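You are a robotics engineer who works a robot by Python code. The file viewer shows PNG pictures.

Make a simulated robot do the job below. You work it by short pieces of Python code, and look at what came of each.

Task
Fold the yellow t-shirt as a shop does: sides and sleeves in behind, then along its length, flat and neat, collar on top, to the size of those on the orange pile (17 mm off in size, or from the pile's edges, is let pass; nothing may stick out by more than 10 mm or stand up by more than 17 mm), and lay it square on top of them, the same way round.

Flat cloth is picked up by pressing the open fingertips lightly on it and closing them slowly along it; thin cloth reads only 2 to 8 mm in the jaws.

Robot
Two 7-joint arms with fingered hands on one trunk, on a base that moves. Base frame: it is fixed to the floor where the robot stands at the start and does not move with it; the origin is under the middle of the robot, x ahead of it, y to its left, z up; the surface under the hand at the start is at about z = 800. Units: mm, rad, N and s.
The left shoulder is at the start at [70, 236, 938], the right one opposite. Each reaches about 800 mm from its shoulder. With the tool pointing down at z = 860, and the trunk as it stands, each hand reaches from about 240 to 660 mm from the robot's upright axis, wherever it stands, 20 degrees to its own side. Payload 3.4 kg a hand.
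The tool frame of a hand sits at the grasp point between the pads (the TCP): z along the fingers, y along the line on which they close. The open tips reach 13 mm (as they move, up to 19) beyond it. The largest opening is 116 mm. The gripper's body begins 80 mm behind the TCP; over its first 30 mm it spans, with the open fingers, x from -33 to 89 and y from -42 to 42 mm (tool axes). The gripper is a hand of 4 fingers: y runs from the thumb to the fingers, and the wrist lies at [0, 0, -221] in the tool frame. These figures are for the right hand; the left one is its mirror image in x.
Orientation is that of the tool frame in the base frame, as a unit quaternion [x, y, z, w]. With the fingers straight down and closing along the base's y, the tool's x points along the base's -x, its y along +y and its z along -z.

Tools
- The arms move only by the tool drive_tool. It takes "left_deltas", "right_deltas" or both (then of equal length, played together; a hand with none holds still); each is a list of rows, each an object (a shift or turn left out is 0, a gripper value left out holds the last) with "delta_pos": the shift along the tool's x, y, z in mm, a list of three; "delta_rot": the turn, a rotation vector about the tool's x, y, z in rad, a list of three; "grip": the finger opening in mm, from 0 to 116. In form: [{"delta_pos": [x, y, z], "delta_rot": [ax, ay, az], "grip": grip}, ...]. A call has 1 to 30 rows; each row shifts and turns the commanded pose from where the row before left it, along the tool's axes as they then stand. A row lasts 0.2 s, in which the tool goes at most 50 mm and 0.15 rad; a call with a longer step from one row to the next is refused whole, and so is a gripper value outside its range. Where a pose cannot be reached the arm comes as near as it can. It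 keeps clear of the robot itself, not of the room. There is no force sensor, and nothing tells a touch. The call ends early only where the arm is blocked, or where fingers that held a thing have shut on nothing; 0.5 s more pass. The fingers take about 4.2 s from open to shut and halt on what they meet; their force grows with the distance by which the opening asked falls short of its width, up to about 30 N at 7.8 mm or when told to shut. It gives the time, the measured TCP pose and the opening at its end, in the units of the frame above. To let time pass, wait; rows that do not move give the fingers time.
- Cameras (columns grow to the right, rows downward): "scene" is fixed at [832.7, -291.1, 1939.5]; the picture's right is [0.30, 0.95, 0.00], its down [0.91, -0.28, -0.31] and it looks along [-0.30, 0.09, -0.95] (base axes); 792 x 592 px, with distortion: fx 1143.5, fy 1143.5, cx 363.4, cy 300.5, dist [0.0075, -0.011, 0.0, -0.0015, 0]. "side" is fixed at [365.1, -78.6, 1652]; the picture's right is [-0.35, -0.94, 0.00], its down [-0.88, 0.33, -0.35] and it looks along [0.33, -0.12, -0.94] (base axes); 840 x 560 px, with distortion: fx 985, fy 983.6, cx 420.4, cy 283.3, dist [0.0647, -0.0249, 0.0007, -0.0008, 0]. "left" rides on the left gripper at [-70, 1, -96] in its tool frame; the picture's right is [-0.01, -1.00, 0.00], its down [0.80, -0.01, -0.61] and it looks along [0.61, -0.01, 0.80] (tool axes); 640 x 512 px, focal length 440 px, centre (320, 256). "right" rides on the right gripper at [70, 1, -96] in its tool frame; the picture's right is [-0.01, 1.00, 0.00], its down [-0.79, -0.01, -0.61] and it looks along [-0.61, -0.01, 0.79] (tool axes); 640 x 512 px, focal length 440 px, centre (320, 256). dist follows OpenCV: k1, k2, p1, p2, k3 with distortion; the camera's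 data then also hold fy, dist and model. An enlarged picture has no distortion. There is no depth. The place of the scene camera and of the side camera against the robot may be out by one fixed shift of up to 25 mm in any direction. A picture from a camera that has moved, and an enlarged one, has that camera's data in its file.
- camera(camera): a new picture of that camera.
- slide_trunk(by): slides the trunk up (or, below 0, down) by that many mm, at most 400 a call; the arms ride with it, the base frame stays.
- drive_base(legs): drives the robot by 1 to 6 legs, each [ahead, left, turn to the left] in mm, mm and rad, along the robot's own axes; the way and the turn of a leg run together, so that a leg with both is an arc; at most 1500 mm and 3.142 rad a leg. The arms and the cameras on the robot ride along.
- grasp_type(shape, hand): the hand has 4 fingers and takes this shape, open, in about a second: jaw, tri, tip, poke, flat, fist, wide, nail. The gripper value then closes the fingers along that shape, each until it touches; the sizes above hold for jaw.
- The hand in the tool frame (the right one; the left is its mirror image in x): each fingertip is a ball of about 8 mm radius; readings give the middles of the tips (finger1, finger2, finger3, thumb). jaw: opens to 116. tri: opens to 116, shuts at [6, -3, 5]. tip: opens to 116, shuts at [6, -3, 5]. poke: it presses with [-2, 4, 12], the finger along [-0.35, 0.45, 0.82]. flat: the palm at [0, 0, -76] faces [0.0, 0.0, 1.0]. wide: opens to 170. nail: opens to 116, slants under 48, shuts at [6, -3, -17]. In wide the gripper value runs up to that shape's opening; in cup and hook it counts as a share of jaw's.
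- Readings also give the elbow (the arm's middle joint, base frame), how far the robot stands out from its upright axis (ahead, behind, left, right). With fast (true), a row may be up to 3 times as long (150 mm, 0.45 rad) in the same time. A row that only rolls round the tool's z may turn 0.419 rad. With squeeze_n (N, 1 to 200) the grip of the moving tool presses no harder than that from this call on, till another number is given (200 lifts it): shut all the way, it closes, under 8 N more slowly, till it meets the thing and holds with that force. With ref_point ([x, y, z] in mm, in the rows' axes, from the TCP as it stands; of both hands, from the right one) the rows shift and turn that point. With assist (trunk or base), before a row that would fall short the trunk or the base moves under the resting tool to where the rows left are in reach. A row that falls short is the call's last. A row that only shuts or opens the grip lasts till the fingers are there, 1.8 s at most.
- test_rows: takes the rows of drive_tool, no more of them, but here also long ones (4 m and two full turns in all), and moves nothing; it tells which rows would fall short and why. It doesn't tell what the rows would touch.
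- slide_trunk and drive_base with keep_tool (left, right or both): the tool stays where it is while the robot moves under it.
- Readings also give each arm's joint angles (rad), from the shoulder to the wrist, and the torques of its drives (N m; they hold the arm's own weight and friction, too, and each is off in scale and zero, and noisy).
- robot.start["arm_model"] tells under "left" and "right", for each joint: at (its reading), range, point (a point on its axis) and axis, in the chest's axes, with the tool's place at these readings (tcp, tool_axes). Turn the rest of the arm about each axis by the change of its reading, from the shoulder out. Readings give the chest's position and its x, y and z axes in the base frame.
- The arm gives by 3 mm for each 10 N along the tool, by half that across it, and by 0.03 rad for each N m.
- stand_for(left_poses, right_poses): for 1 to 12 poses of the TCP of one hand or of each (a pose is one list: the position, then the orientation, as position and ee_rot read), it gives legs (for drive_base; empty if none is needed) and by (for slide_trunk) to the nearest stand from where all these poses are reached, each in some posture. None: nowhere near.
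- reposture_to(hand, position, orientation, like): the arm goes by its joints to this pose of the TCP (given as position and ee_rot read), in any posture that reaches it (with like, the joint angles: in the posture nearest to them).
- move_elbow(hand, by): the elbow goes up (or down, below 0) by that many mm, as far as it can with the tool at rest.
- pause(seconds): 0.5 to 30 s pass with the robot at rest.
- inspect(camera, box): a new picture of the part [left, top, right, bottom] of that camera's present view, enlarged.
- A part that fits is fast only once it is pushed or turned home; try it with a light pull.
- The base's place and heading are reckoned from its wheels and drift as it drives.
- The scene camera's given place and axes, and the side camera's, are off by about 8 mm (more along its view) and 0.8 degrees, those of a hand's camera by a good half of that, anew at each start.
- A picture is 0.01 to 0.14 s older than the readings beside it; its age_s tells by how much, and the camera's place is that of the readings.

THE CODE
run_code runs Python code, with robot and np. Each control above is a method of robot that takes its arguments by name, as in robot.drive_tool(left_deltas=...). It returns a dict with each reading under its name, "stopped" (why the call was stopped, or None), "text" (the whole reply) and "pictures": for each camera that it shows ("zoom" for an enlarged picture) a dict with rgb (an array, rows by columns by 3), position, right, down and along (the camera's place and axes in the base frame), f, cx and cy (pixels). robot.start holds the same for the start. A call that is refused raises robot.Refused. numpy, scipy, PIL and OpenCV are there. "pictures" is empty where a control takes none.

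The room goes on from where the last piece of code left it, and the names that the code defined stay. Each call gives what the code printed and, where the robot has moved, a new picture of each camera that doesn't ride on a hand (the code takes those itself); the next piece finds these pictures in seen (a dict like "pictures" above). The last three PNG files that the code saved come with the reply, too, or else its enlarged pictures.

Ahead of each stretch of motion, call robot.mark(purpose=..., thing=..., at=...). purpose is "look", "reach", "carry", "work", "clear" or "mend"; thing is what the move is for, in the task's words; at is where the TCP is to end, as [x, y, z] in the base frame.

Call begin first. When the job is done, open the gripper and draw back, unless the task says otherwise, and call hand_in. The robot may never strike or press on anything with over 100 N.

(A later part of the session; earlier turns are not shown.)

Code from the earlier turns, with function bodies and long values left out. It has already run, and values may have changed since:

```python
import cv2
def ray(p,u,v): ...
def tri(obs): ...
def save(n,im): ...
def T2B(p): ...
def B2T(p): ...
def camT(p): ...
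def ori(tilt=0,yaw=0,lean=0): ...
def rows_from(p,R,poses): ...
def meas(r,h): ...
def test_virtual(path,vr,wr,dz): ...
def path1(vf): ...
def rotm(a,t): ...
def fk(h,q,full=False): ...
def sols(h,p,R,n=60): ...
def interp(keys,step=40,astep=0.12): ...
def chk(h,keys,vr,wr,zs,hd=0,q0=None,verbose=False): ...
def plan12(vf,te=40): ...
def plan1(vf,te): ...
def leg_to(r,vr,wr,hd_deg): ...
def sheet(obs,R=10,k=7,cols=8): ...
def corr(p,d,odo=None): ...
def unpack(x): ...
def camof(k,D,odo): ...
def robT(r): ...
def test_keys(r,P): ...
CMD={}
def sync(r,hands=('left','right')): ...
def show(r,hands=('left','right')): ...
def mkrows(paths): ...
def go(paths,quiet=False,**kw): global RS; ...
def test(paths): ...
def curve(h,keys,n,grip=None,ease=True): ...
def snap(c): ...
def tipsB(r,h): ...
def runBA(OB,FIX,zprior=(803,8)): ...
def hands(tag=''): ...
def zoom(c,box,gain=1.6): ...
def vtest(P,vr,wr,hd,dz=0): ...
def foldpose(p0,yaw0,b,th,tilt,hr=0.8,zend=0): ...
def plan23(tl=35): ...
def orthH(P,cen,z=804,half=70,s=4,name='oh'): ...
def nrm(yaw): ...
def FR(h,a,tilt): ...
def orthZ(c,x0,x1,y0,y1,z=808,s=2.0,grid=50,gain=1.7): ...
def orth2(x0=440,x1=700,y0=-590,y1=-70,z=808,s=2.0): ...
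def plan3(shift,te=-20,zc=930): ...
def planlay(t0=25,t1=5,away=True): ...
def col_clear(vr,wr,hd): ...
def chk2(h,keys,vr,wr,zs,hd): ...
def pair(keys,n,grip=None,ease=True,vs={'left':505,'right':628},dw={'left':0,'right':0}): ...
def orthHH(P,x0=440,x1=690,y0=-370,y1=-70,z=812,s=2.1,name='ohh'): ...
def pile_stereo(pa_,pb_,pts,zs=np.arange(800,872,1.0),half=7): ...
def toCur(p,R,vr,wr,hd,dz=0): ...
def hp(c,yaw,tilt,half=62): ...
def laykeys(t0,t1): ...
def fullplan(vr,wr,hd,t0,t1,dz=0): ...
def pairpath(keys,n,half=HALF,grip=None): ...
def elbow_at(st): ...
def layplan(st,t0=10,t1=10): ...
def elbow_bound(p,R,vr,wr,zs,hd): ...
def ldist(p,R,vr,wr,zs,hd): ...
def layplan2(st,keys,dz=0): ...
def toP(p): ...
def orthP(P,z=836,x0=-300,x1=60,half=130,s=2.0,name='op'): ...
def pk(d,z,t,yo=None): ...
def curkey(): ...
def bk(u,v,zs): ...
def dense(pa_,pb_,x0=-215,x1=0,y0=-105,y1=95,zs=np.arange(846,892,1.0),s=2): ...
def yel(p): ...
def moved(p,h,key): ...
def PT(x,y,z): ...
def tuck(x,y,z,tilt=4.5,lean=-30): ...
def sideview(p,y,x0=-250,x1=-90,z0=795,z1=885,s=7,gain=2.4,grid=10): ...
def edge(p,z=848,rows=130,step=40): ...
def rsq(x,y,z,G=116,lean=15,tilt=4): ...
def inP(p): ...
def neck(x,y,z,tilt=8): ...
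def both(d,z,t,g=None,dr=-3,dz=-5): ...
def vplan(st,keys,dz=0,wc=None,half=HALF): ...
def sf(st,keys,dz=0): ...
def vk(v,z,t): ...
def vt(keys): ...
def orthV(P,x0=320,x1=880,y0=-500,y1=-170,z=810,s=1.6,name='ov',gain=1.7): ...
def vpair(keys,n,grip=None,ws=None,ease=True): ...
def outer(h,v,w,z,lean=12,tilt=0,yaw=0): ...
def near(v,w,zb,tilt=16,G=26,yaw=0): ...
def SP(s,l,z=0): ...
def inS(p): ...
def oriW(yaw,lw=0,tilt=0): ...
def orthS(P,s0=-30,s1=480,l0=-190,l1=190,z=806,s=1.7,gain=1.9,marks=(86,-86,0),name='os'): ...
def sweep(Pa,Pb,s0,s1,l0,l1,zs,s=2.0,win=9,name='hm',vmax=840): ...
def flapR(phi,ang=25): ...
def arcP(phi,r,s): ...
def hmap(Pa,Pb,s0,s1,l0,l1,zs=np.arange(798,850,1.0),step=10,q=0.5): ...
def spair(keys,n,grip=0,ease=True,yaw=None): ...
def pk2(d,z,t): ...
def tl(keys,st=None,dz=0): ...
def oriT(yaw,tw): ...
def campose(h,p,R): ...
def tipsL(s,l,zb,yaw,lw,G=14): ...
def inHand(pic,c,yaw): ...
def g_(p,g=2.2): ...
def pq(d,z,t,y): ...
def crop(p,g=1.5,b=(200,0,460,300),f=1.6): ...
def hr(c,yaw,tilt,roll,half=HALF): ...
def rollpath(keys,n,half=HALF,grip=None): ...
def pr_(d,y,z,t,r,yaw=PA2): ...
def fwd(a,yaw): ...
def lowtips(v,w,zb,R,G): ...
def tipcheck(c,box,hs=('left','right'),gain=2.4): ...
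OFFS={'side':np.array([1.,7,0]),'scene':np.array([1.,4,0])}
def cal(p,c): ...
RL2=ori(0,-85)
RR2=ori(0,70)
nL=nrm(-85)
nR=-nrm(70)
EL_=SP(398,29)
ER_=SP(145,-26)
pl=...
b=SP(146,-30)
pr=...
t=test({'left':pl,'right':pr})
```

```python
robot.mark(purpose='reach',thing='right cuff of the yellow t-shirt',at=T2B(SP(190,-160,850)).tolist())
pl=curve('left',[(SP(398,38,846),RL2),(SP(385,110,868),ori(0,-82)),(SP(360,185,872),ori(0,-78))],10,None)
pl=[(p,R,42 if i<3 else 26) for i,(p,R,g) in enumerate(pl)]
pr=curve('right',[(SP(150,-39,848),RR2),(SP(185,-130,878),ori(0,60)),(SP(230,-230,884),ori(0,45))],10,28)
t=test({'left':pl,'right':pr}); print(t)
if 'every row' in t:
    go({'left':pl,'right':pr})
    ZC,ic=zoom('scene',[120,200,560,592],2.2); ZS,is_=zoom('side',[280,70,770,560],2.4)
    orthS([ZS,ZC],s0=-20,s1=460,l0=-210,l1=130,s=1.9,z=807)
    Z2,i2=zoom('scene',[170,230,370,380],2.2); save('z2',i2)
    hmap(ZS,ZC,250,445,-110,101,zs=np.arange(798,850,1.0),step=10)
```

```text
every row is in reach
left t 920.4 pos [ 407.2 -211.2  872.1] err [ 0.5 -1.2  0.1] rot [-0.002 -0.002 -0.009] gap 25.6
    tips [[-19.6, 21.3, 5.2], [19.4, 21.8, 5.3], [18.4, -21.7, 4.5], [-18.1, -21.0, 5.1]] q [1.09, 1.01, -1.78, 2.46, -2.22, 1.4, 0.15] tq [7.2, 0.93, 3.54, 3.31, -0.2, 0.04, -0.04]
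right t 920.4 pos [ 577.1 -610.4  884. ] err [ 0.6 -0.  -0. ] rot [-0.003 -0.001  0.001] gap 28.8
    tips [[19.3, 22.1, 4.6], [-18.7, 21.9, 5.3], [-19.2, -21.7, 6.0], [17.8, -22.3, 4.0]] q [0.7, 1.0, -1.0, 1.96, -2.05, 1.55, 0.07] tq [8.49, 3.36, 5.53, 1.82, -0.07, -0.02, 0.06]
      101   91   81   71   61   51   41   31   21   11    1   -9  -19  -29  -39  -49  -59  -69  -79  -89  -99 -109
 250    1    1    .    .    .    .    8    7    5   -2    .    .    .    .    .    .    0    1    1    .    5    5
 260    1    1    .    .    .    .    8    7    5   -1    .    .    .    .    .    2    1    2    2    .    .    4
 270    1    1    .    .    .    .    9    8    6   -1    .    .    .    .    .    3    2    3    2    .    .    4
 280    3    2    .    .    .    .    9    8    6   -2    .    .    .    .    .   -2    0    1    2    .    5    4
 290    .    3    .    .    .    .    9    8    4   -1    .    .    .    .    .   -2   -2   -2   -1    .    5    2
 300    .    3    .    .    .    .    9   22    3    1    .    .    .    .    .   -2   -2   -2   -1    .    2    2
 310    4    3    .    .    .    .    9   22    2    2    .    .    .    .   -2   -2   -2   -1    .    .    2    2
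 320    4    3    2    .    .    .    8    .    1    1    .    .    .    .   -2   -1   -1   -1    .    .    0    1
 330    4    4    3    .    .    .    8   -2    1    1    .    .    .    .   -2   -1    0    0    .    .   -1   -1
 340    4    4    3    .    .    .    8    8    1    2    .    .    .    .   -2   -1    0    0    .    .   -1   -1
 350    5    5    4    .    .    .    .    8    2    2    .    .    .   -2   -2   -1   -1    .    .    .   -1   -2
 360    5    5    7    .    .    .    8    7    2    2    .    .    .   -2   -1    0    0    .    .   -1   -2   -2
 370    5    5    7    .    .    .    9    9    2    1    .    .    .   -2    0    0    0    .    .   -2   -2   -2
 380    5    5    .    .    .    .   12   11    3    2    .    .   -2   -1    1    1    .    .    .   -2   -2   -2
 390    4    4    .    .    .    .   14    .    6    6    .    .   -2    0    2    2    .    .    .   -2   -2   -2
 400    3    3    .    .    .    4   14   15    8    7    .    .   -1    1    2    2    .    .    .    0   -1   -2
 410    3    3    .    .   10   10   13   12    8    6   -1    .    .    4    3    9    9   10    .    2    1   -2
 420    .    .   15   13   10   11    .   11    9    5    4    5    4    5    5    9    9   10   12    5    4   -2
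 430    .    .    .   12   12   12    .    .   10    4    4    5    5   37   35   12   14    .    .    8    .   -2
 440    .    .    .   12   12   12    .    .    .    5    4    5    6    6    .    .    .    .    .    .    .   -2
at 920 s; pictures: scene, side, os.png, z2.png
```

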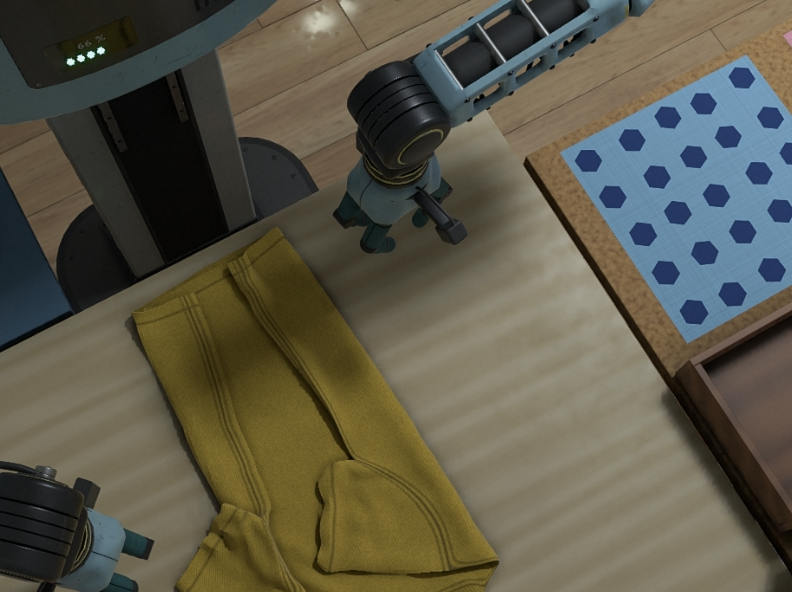

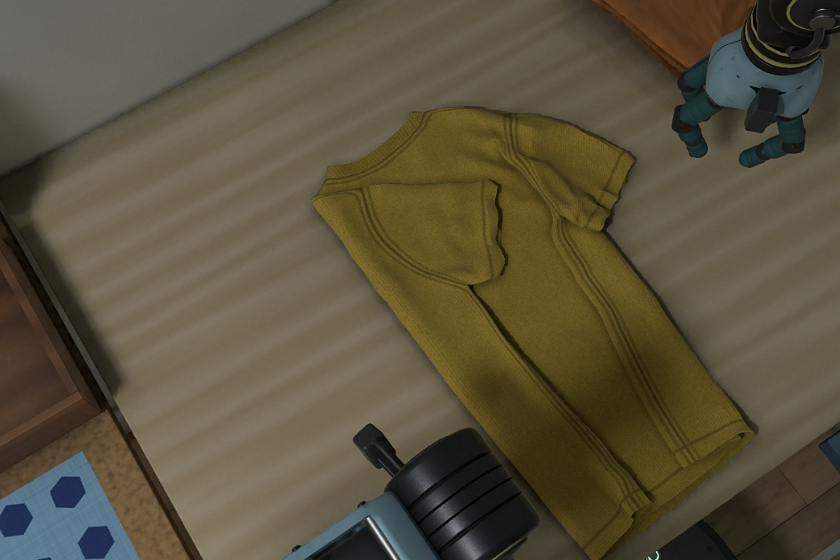

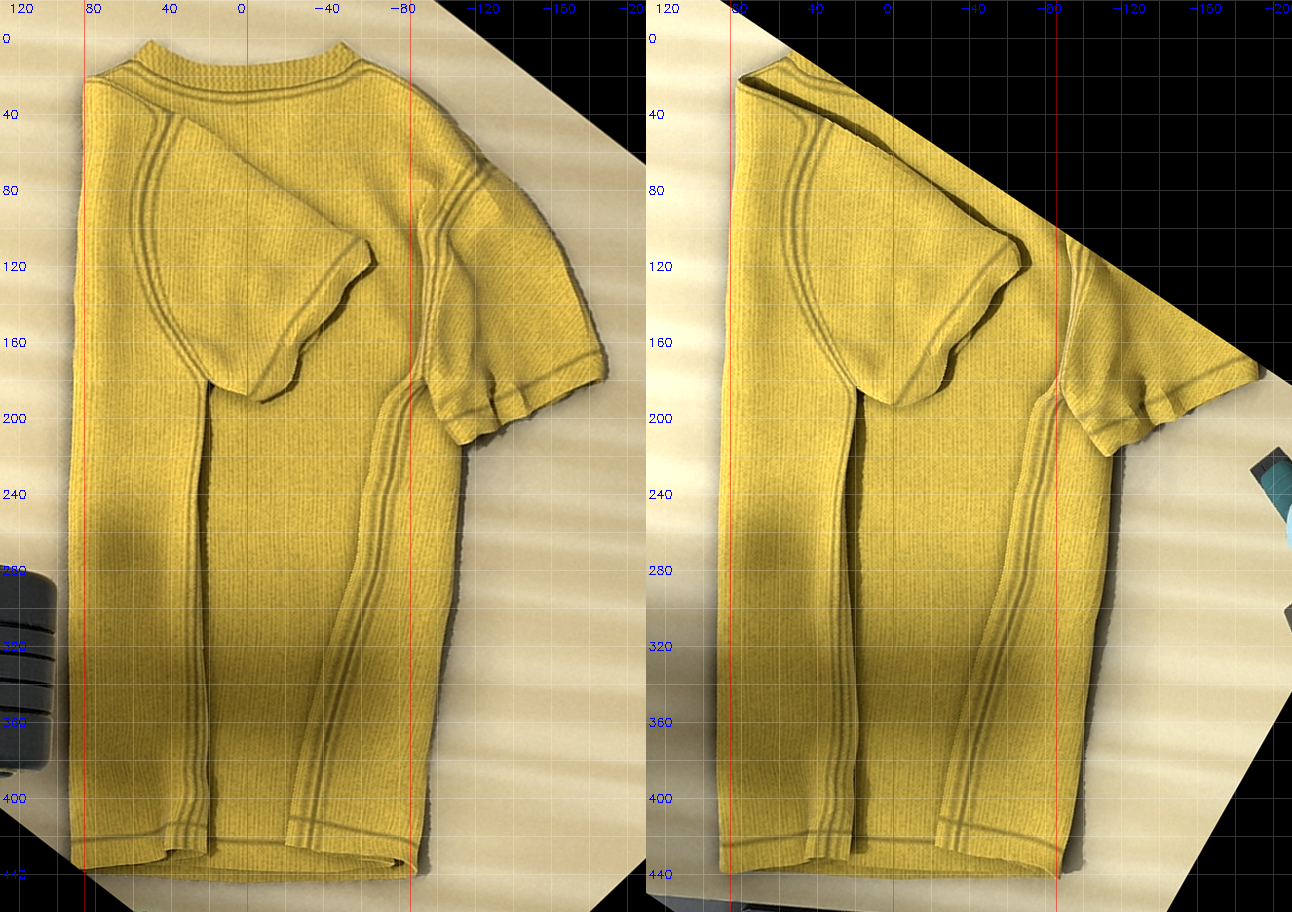

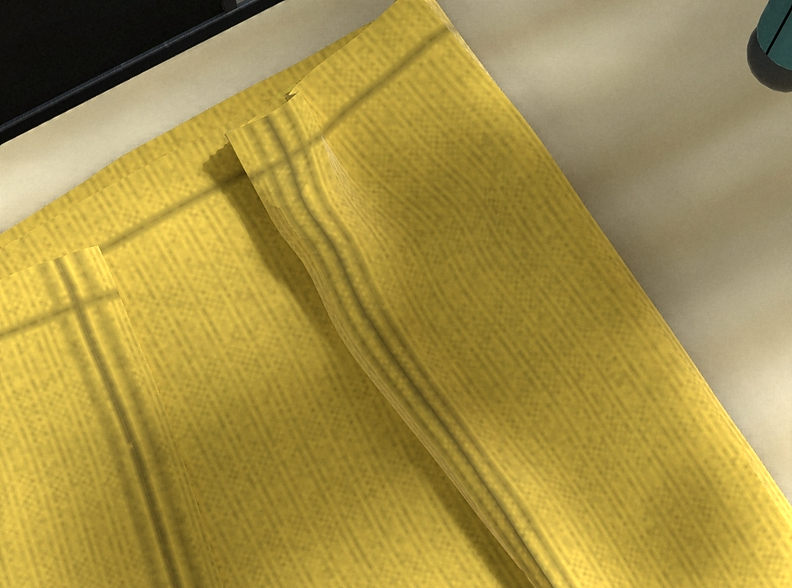

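```python
OFFS['scene']=np.array([1.,6,0])
a_=SP(178,-188); b_=SP(199,-146); e_=(b_-a_)/np.linalg.norm(b_-a_); yC=np.degrees(np.arctan2(e_[1],e_[0]))-90; nC=nrm(yC); print(a_,b_,yC)
GC=a_+e_*28+nC*8; RC_=ori(0,yC)
pr=curve('right',[(GC+[-6,-10,866],ori(0,yC+4)),(GC+[0,0,842],RC_)],7,26)
chk=[(GC+[0,0,814],RC_),(SP(130,-90,925),ori(0,80)),(SP(124,40,830),ori(0,126))]
t=test({'right':pr+chk}); print(t)
if 'every row' in t:
    go({'right':pr}); R_=snap('right'); orthH({'left':snap('side'),'right':R_},{'left':GC,'right':GC},z=806)
```

```text
[ 624.195 -563.473    0.   ] [ 599.197 -523.722    0.   ] 32.1650511770781
every row is in reach
right t 922.1 pos [ 616.9 -535.5  842.4] err [0.8 0.  0.4] rot [-0.006  0.002 -0.   ] gap 25.3
    tips [[19.5, 20.9, 4.8], [-18.8, 20.9, 5.2], [-19.6, -20.7, 5.1], [19.7, -21.0, 5.9]] q [0.75, 0.66, -1.08, 1.67, -2.19, 1.56, 0.31] tq [9.3, 1.45, 5.18, 2.82, -0.15, -0.16, 0.1]
at 922 s; pictures: scene, side, oh.png
```

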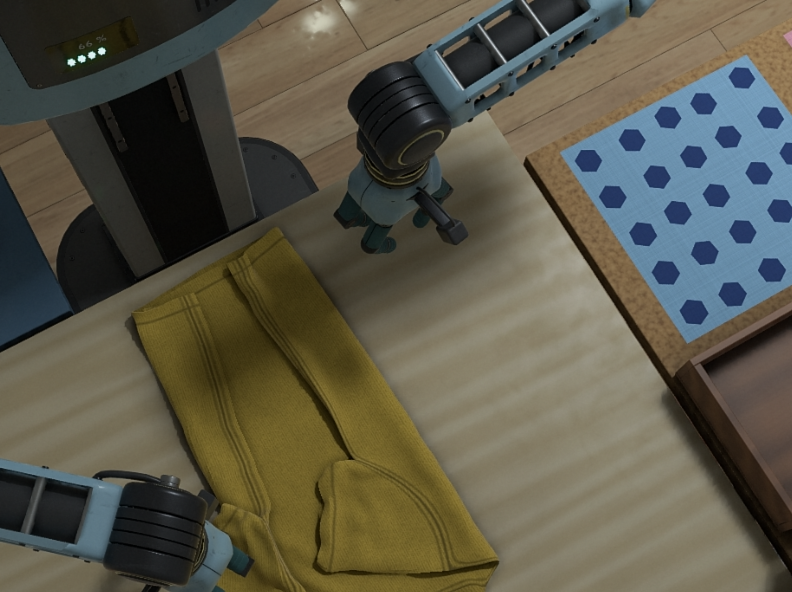

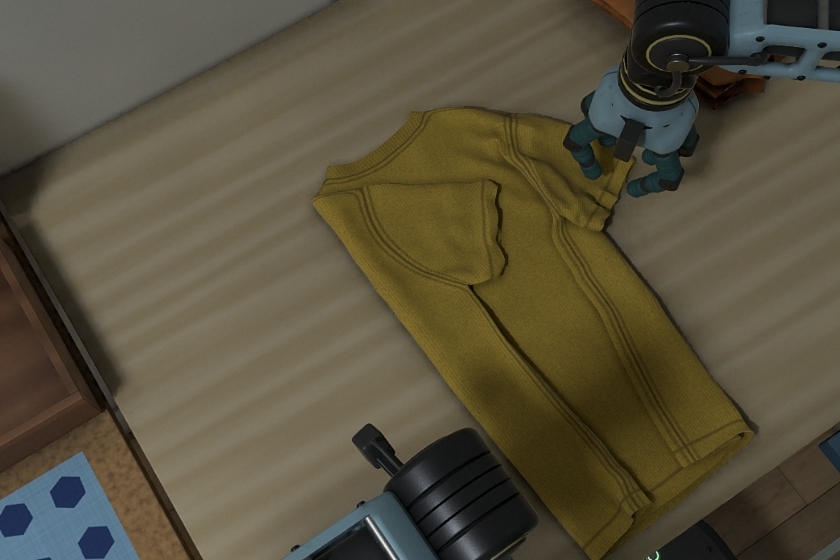

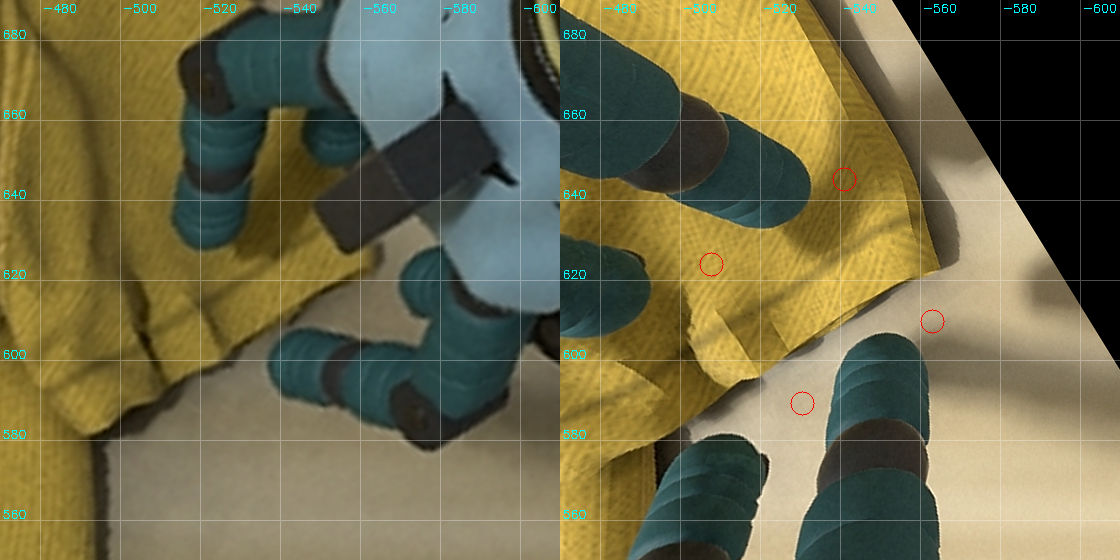

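```python
robot.mark(purpose='work',thing='yellow t-shirt, fold its right side and sleeve in',at=T2B(SP(124,40,830)).tolist())
GC=GC-nC*1.5+[0,-1.5,0]
pr=curve('right',[(GC+[0,0,828],RC_),(GC+[0,0,814.4],RC_)],6,26)+[(GC+nC*d+[0,0,814.4],RC_,0) for d in (2.5,5,7.5,10,11.5,11.6,11.5,11.6)]
CM0=dict(CMD); CMD['right']=pr[-1][:2]
pr+=curve('right',[(GC+nC*11.5+[2,-2,832],RC_),(SP(150,-150,872),ori(0,44)),(SP(136,-122,905),ori(0,62)),(SP(130,-85,920),ori(0,80))],13,0)
CMD.update(CM0)
t=test({'right':pr}); print(t)
if 'every row' in t:
    go({'right':pr}); R_=snap('right'); save('r',np.clip(R_['rgb']*1.6,0,255).astype(np.uint8))
    ZC,ic=zoom('scene',[120,200,560,592],2.2); ZS,is_=zoom('side',[280,70,770,560],2.4)
    orthS([ZS,ZC],s0=-20,s1=460,l0=-210,l1=130,s=1.9,z=807)
```

```text
every row is in reach
right t 928.0 pos [ 663.3 -455.9  920. ] err [1.4 0.4 0. ] rot [-0.002  0.002 -0.   ] gap 0.0
    tips [[18.8, 7.9, 5.2], [-18.1, 7.7, 5.8], [-19.2, -7.2, 5.6], [19.6, -6.0, 5.0]] q [1.05, 0.42, -1.18, 1.47, -2.06, 1.68, -0.44] tq [12.24, -0.89, 5.66, 1.89, 0.01, -0.19, 0.03]
at 929 s; pictures: scene, side, r.png, os.png
```

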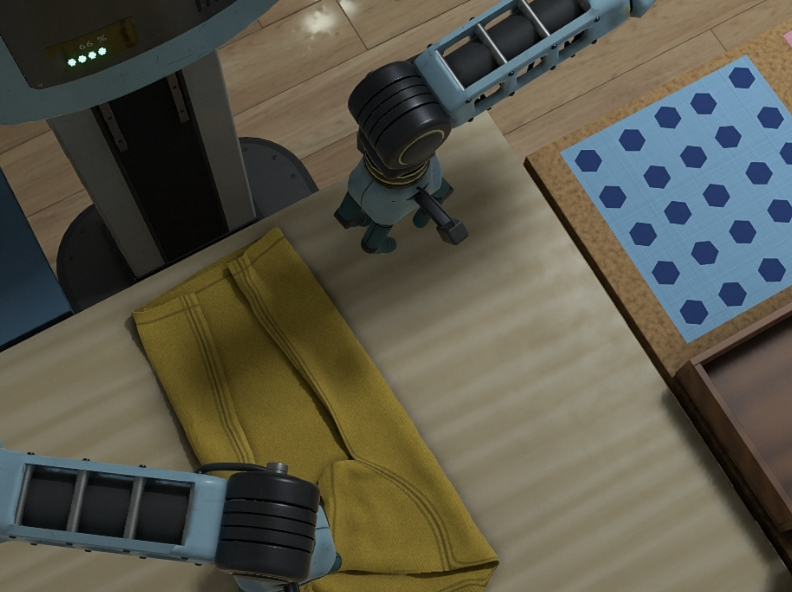

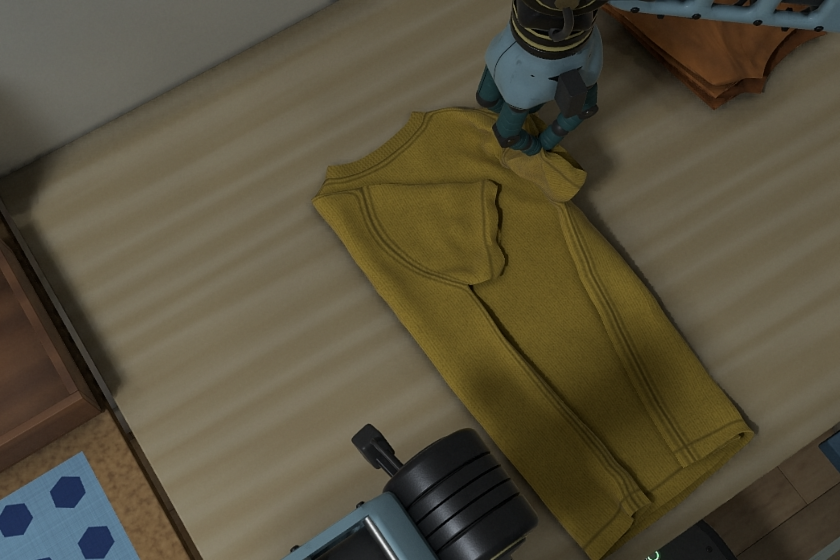

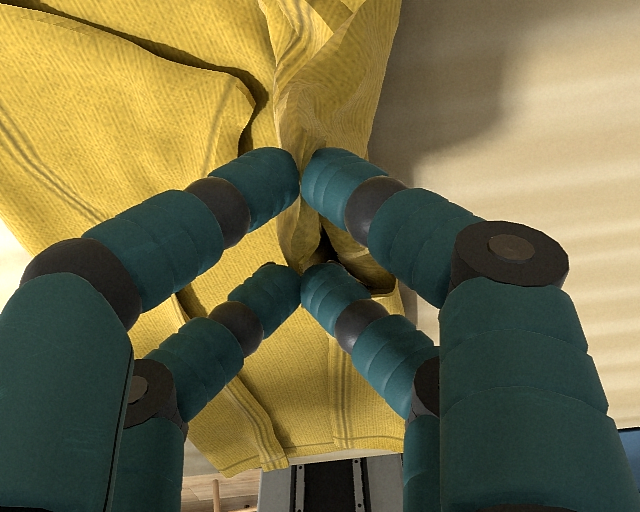

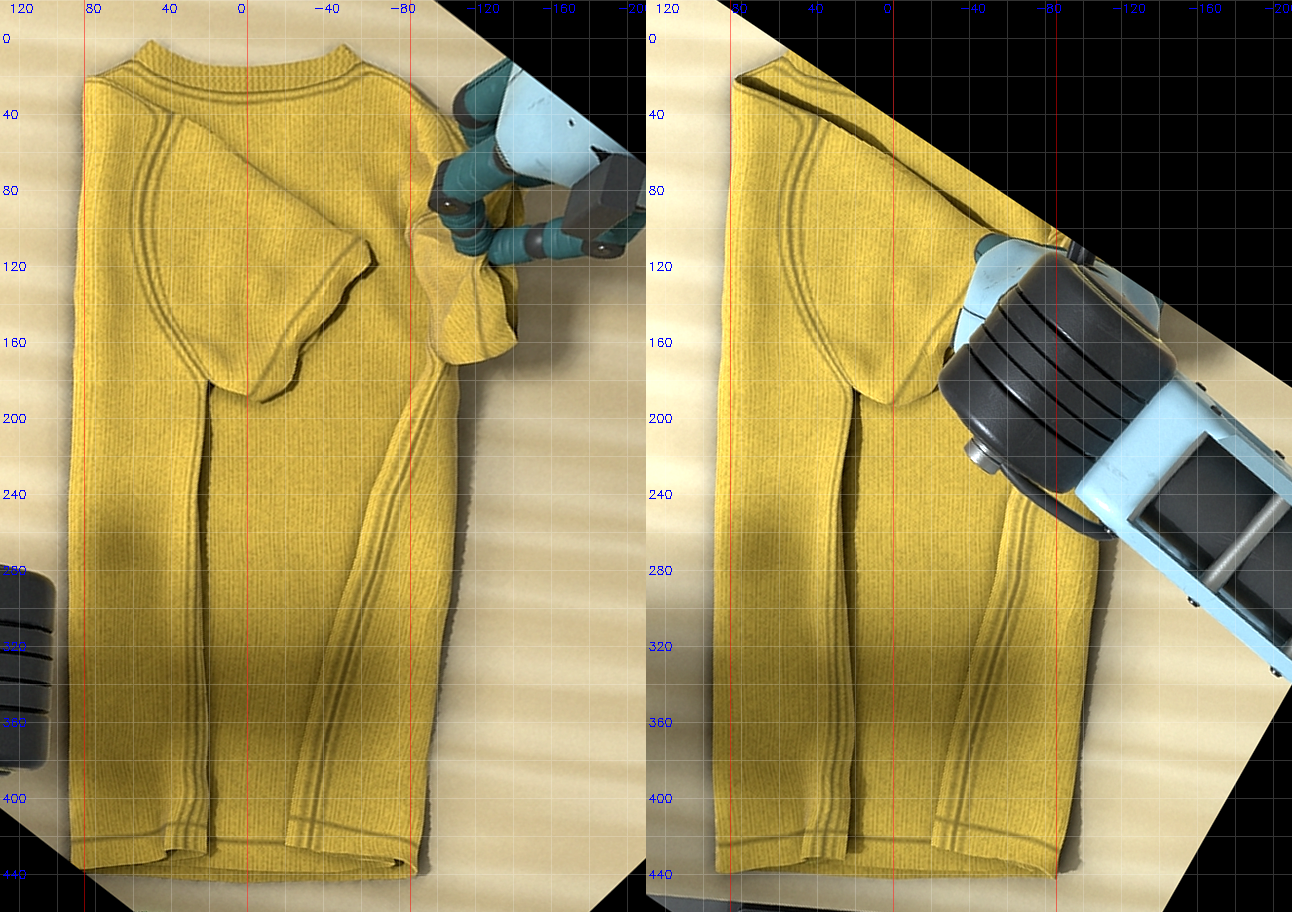

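```python
pr=curve('right',[(SP(126,-68,946),ori(0,86)),(SP(124,-22,936),ori(0,100)),(SP(124,16,905),ori(0,113)),(SP(124,36,868),ori(0,122))],14,0)
t=test({'right':pr}); print(t)
if 'every row' in t:
    go({'right':pr}); R_=snap('right'); save('r',np.clip(R_['rgb']*1.6,0,255).astype(np.uint8))
    ZC,ic=zoom('scene',[120,200,560,592],2.2); ZS,is_=zoom('side',[280,70,770,560],2.4)
    orthS([ZS,ZC,R_],s0=-20,s1=460,l0=-140,l1=120,s=1.8,z=807)
```

```text
every row is in reach
right t 935.0 pos [ 658.  -335.2  867.4] err [ 1.9  0.1 -0.6] rot [ 0.003  0.005 -0.003] gap 0.0
    tips [[19.0, 11.1, 6.2], [-18.8, 7.0, 4.9], [-19.2, -7.2, 5.6], [20.2, -0.7, 2.7]] q [1.09, 0.03, -1.35, 1.07, -2.08, 1.5, -1.11] tq [11.63, -2.16, 4.97, 2.29, -0.12, -0.2, 0.0]
at 935 s; pictures: scene, side, r.png, os.png
```

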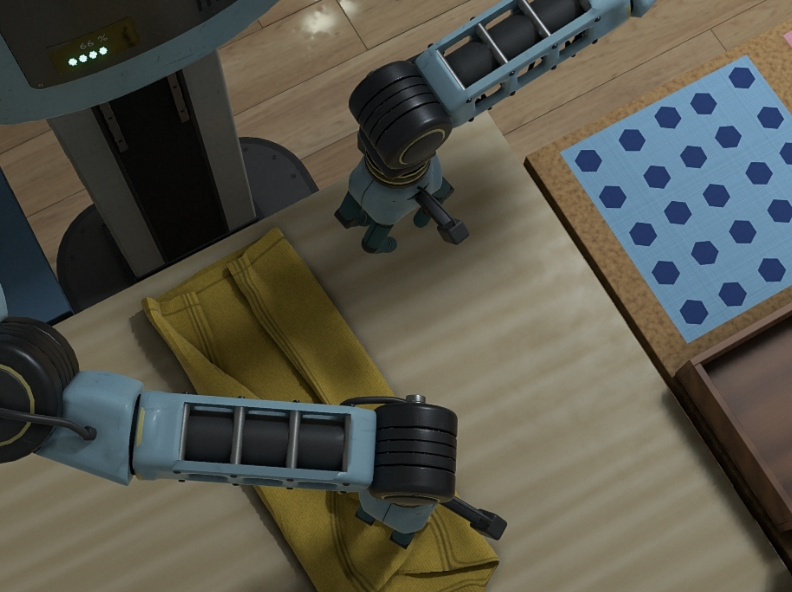

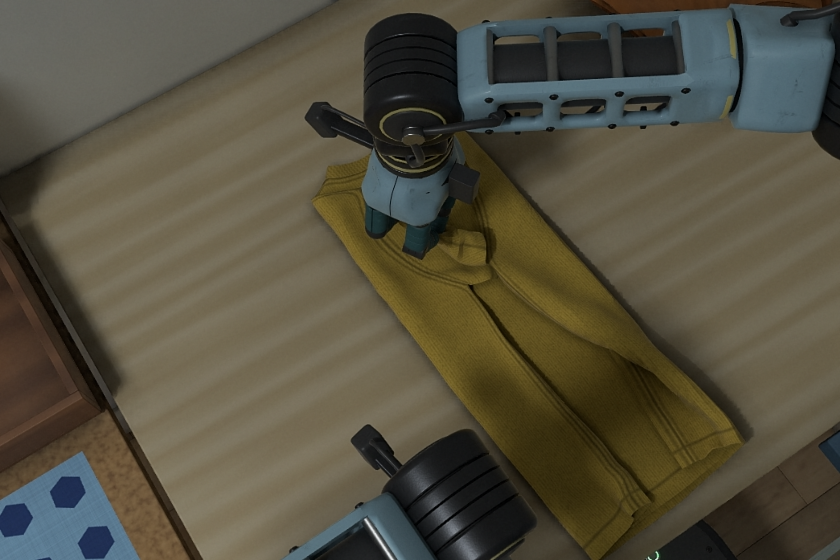

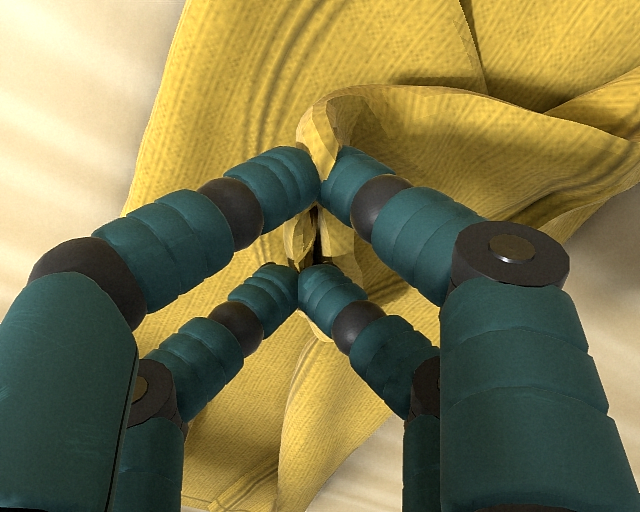

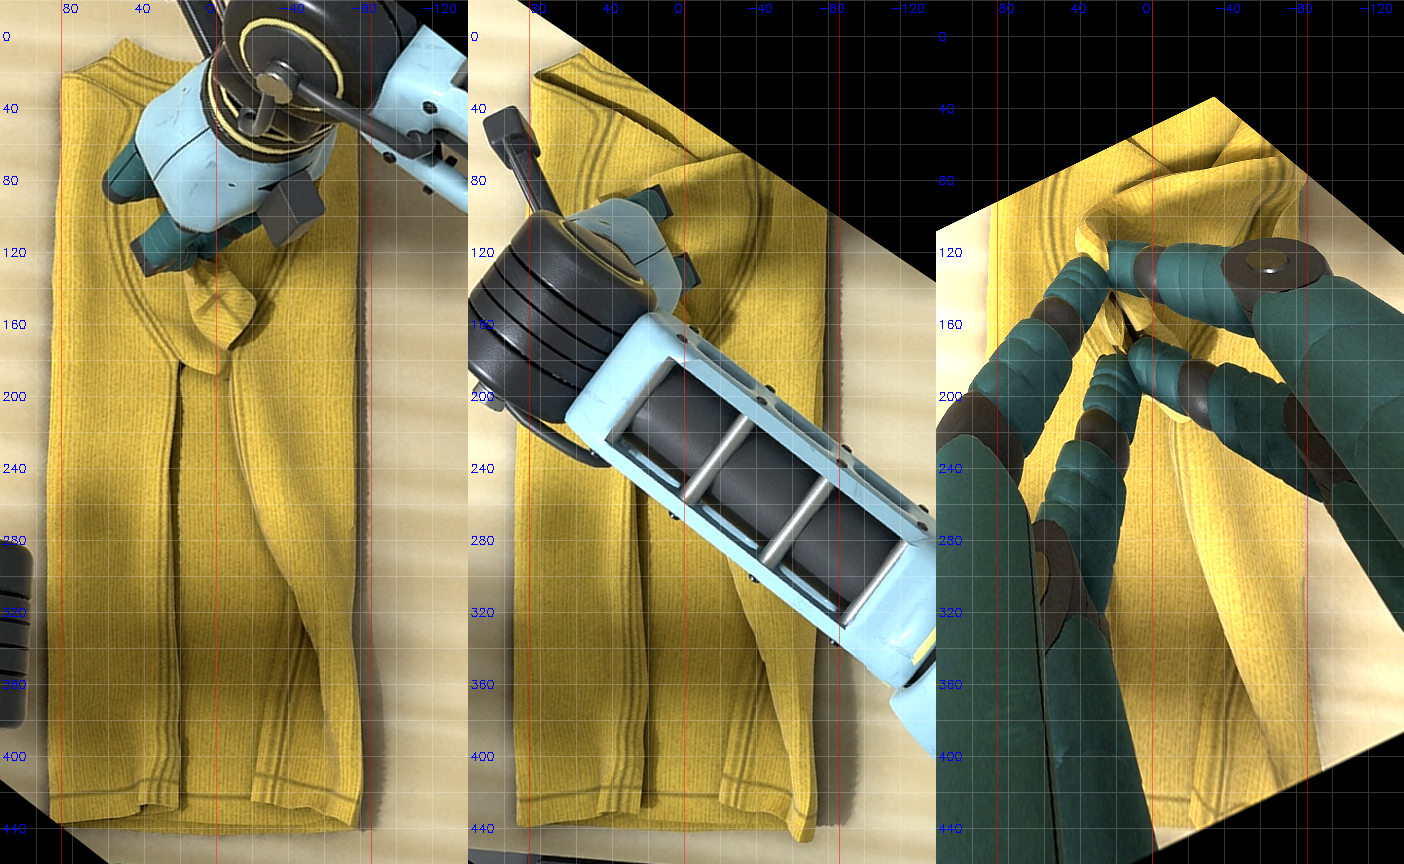

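```python
robot.mark(purpose='work',thing='yellow t-shirt, draw the right side seam in at the hem',at=T2B(SP(378,-8,822)).tolist())
GS=SP(378,-33); RLs=ori(0,-96)
pl=curve('left',[(SP(372,80,876),ori(0,-86)),(GS+[0,8,868],ori(0,-94)),(GS+[0,0,848],RLs)],12,22)
t=test({'left':pl+[(GS+[0,0,818],RLs)]}); print(t)
if 'every row' in t:
    go({'left':pl}); L_=snap('left'); save('l',np.clip(L_['rgb']*1.7,0,255).astype(np.uint8)); orthH({'left':L_,'right':snap('side')},{'left':GS,'right':GS},z=808)
```

```text
every row is in reach
left t 937.8 pos [ 409.4 -429.4  846.6] err [-0.6 -0.6 -1.4] rot [ 0.006 -0.001 -0.006] gap 21.3
    tips [[-18.8, 18.5, 4.7], [19.4, 18.3, 5.2], [19.6, -18.9, 4.0], [-17.9, -19.0, 4.9]] q [1.03, 0.1, -1.75, 1.87, -2.15, 1.53, 0.13] tq [8.56, -2.06, 4.77, 3.44, -0.27, 0.03, 0.04]
at 938 s; pictures: scene, side, l.png, oh.png
```

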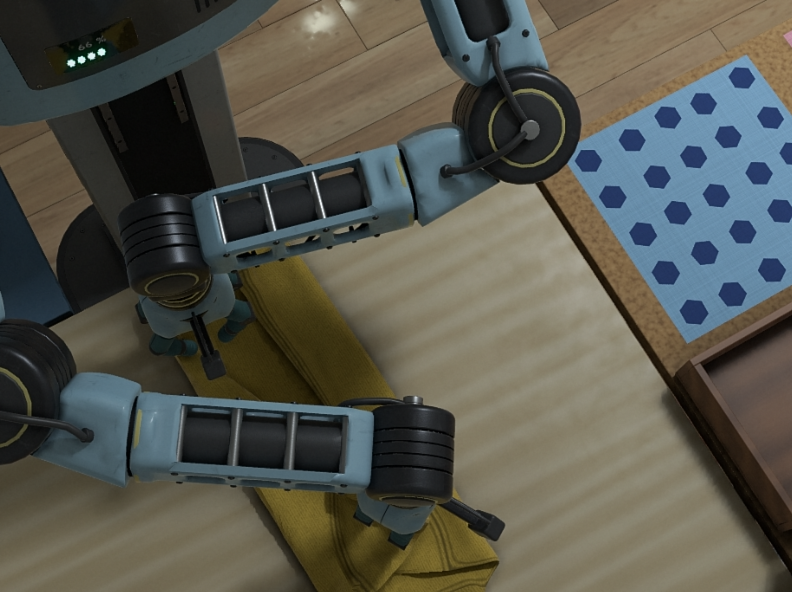

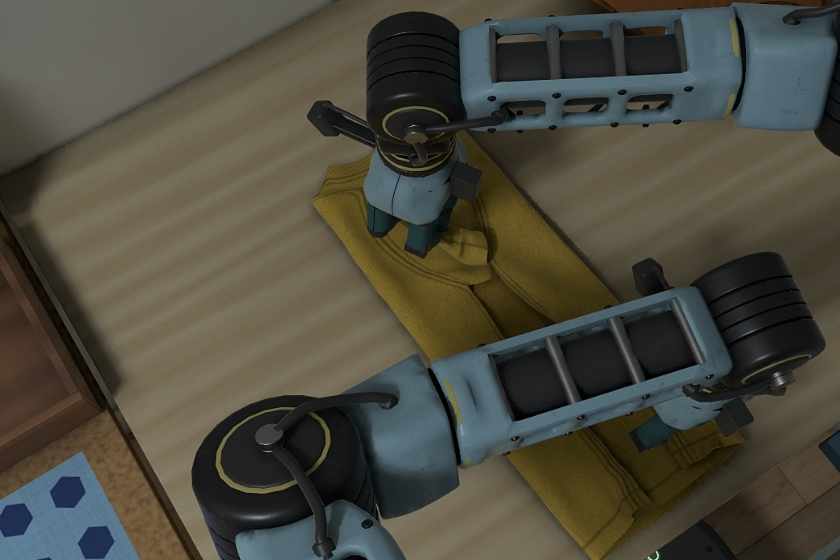

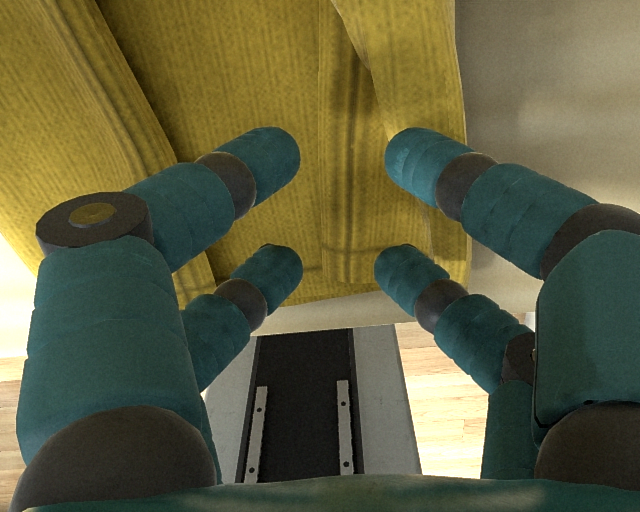

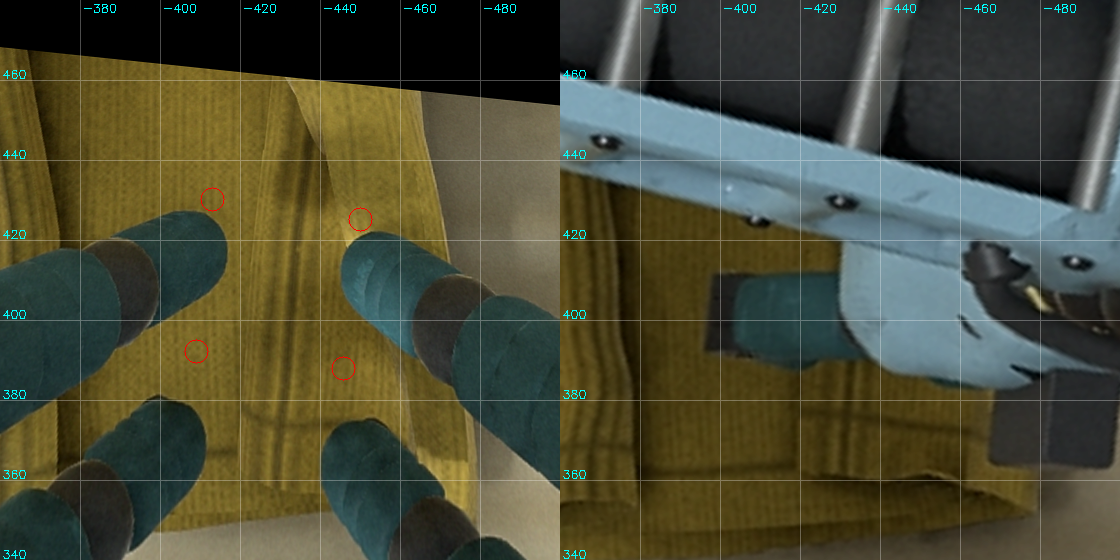

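```python
GS=np.array([396.,-425.5,0]); nS=nrm(-96)
pl=curve('left',[(GS+[1,3,832],RLs),(GS+[0,0,818.0],RLs)],7,22)+[(GS+nS*d+[0,0,817.8],RLs,0) for d in (2,4,6,7.5,8.5,8.6,8.5,8.6)]
pl+=[(GS+nS*d+[0,0,z],RLs,0) for d,z in ((8.5,821),(7,827),(4,834),(0,840))]
t=test({'left':pl}); print(t)
if 'every row' in t:
    go({'left':pl}); L_=snap('left'); save('l',cv2.resize(np.clip(L_['rgb']*1.8,0,255).astype(np.uint8),None,fx=1.4,fy=1.4))
```

```text
every row is in reach
left t 942.1 pos [ 396.1 -426.3  838.8] err [ 0.1 -0.8 -1.2] rot [ 0.004 -0.001 -0.006] gap 0.0
    tips [[-19.7, 8.0, 6.5], [18.4, 6.0, 6.4], [19.1, -6.6, 5.1], [-18.4, -3.8, 4.8]] q [1.01, 0.11, -1.78, 1.89, -2.18, 1.52, 0.17] tq [8.52, -2.79, 5.08, 2.98, -0.07, 0.14, -0.02]
at 943 s; pictures: scene, side, l.png
```

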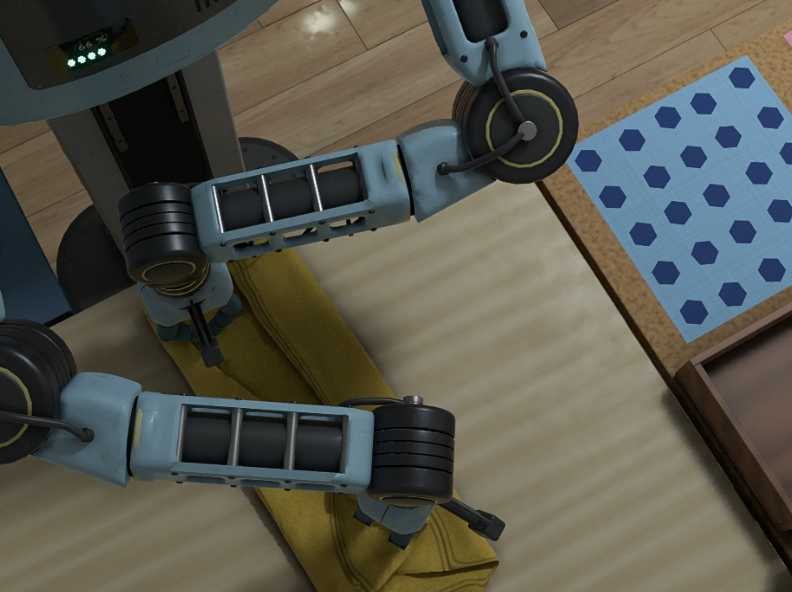

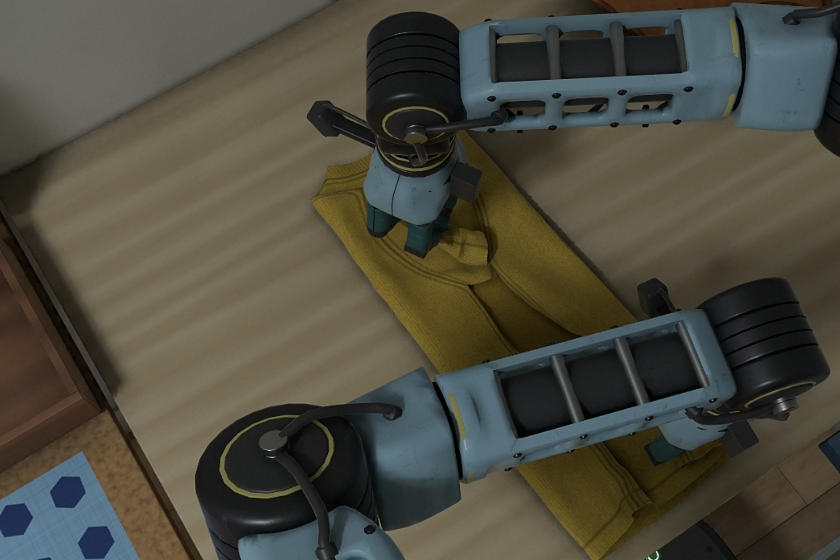

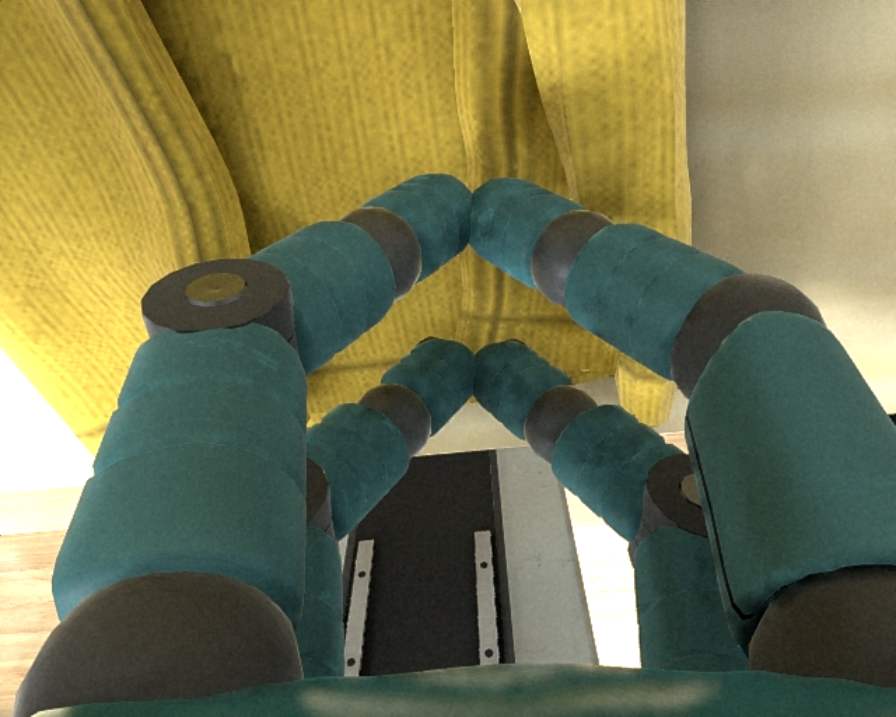

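```python
RLs=ori(0,-90); c_=np.array([398.,-404,0])
pl=curve('left',[(c_+[0,-8,846],ori(0,-92)),(c_+[0,0,832],RLs),(c_+[0,0,817.0],RLs)],11,52)
pl+=[(c_+[0,d,816.8],RLs,g) for d,g in ((0.1,52),(1,46),(2,40),(3,35),(4,30),(5,25),(6,20),(7,15),(7.5,13),(7.6,13))]
t=test({'left':pl}); print(t)
if 'every row' in t:
    go({'left':pl[:12]}); La=snap('left'); go({'left':pl[12:]}); L_=snap('left')
    save('l',np.clip(np.hstack([La['rgb'],L_['rgb']])*1.8,0,255).astype(np.uint8))
```

```text
every row is in reach
left t 946.8 pos [ 398.  -404.7  817.4] err [ 0.  -0.8  0.6] rot [ 0.002 -0.004 -0.004] gap 52.0
    tips [[-19.7, 33.9, 5.3], [19.5, 34.4, 5.1], [18.6, -34.6, 5.0], [-18.7, -34.1, 5.2]] q [0.98, 0.18, -1.81, 1.91, -2.24, 1.48, 0.24] tq [7.89, -1.26, 3.32, 2.84, -0.27, 0.18, -0.01]
left t 950.4 pos [ 398.4 -397.2  816.7] err [ 0.4 -0.8 -0.1] rot [ 0.002 -0.004 -0.004] gap 11.2
    tips [[-18.4, 8.4, 3.1], [19.6, 10.2, 3.9], [19.2, -9.6, 4.1], [-19.2, -11.7, 3.7]] q [0.98, 0.21, -1.82, 1.93, -2.25, 1.47, 0.24] tq [8.41, -1.7, 4.59, 3.23, -0.11, 0.17, -0.02]
at 950 s; pictures: scene, side, l.png
```

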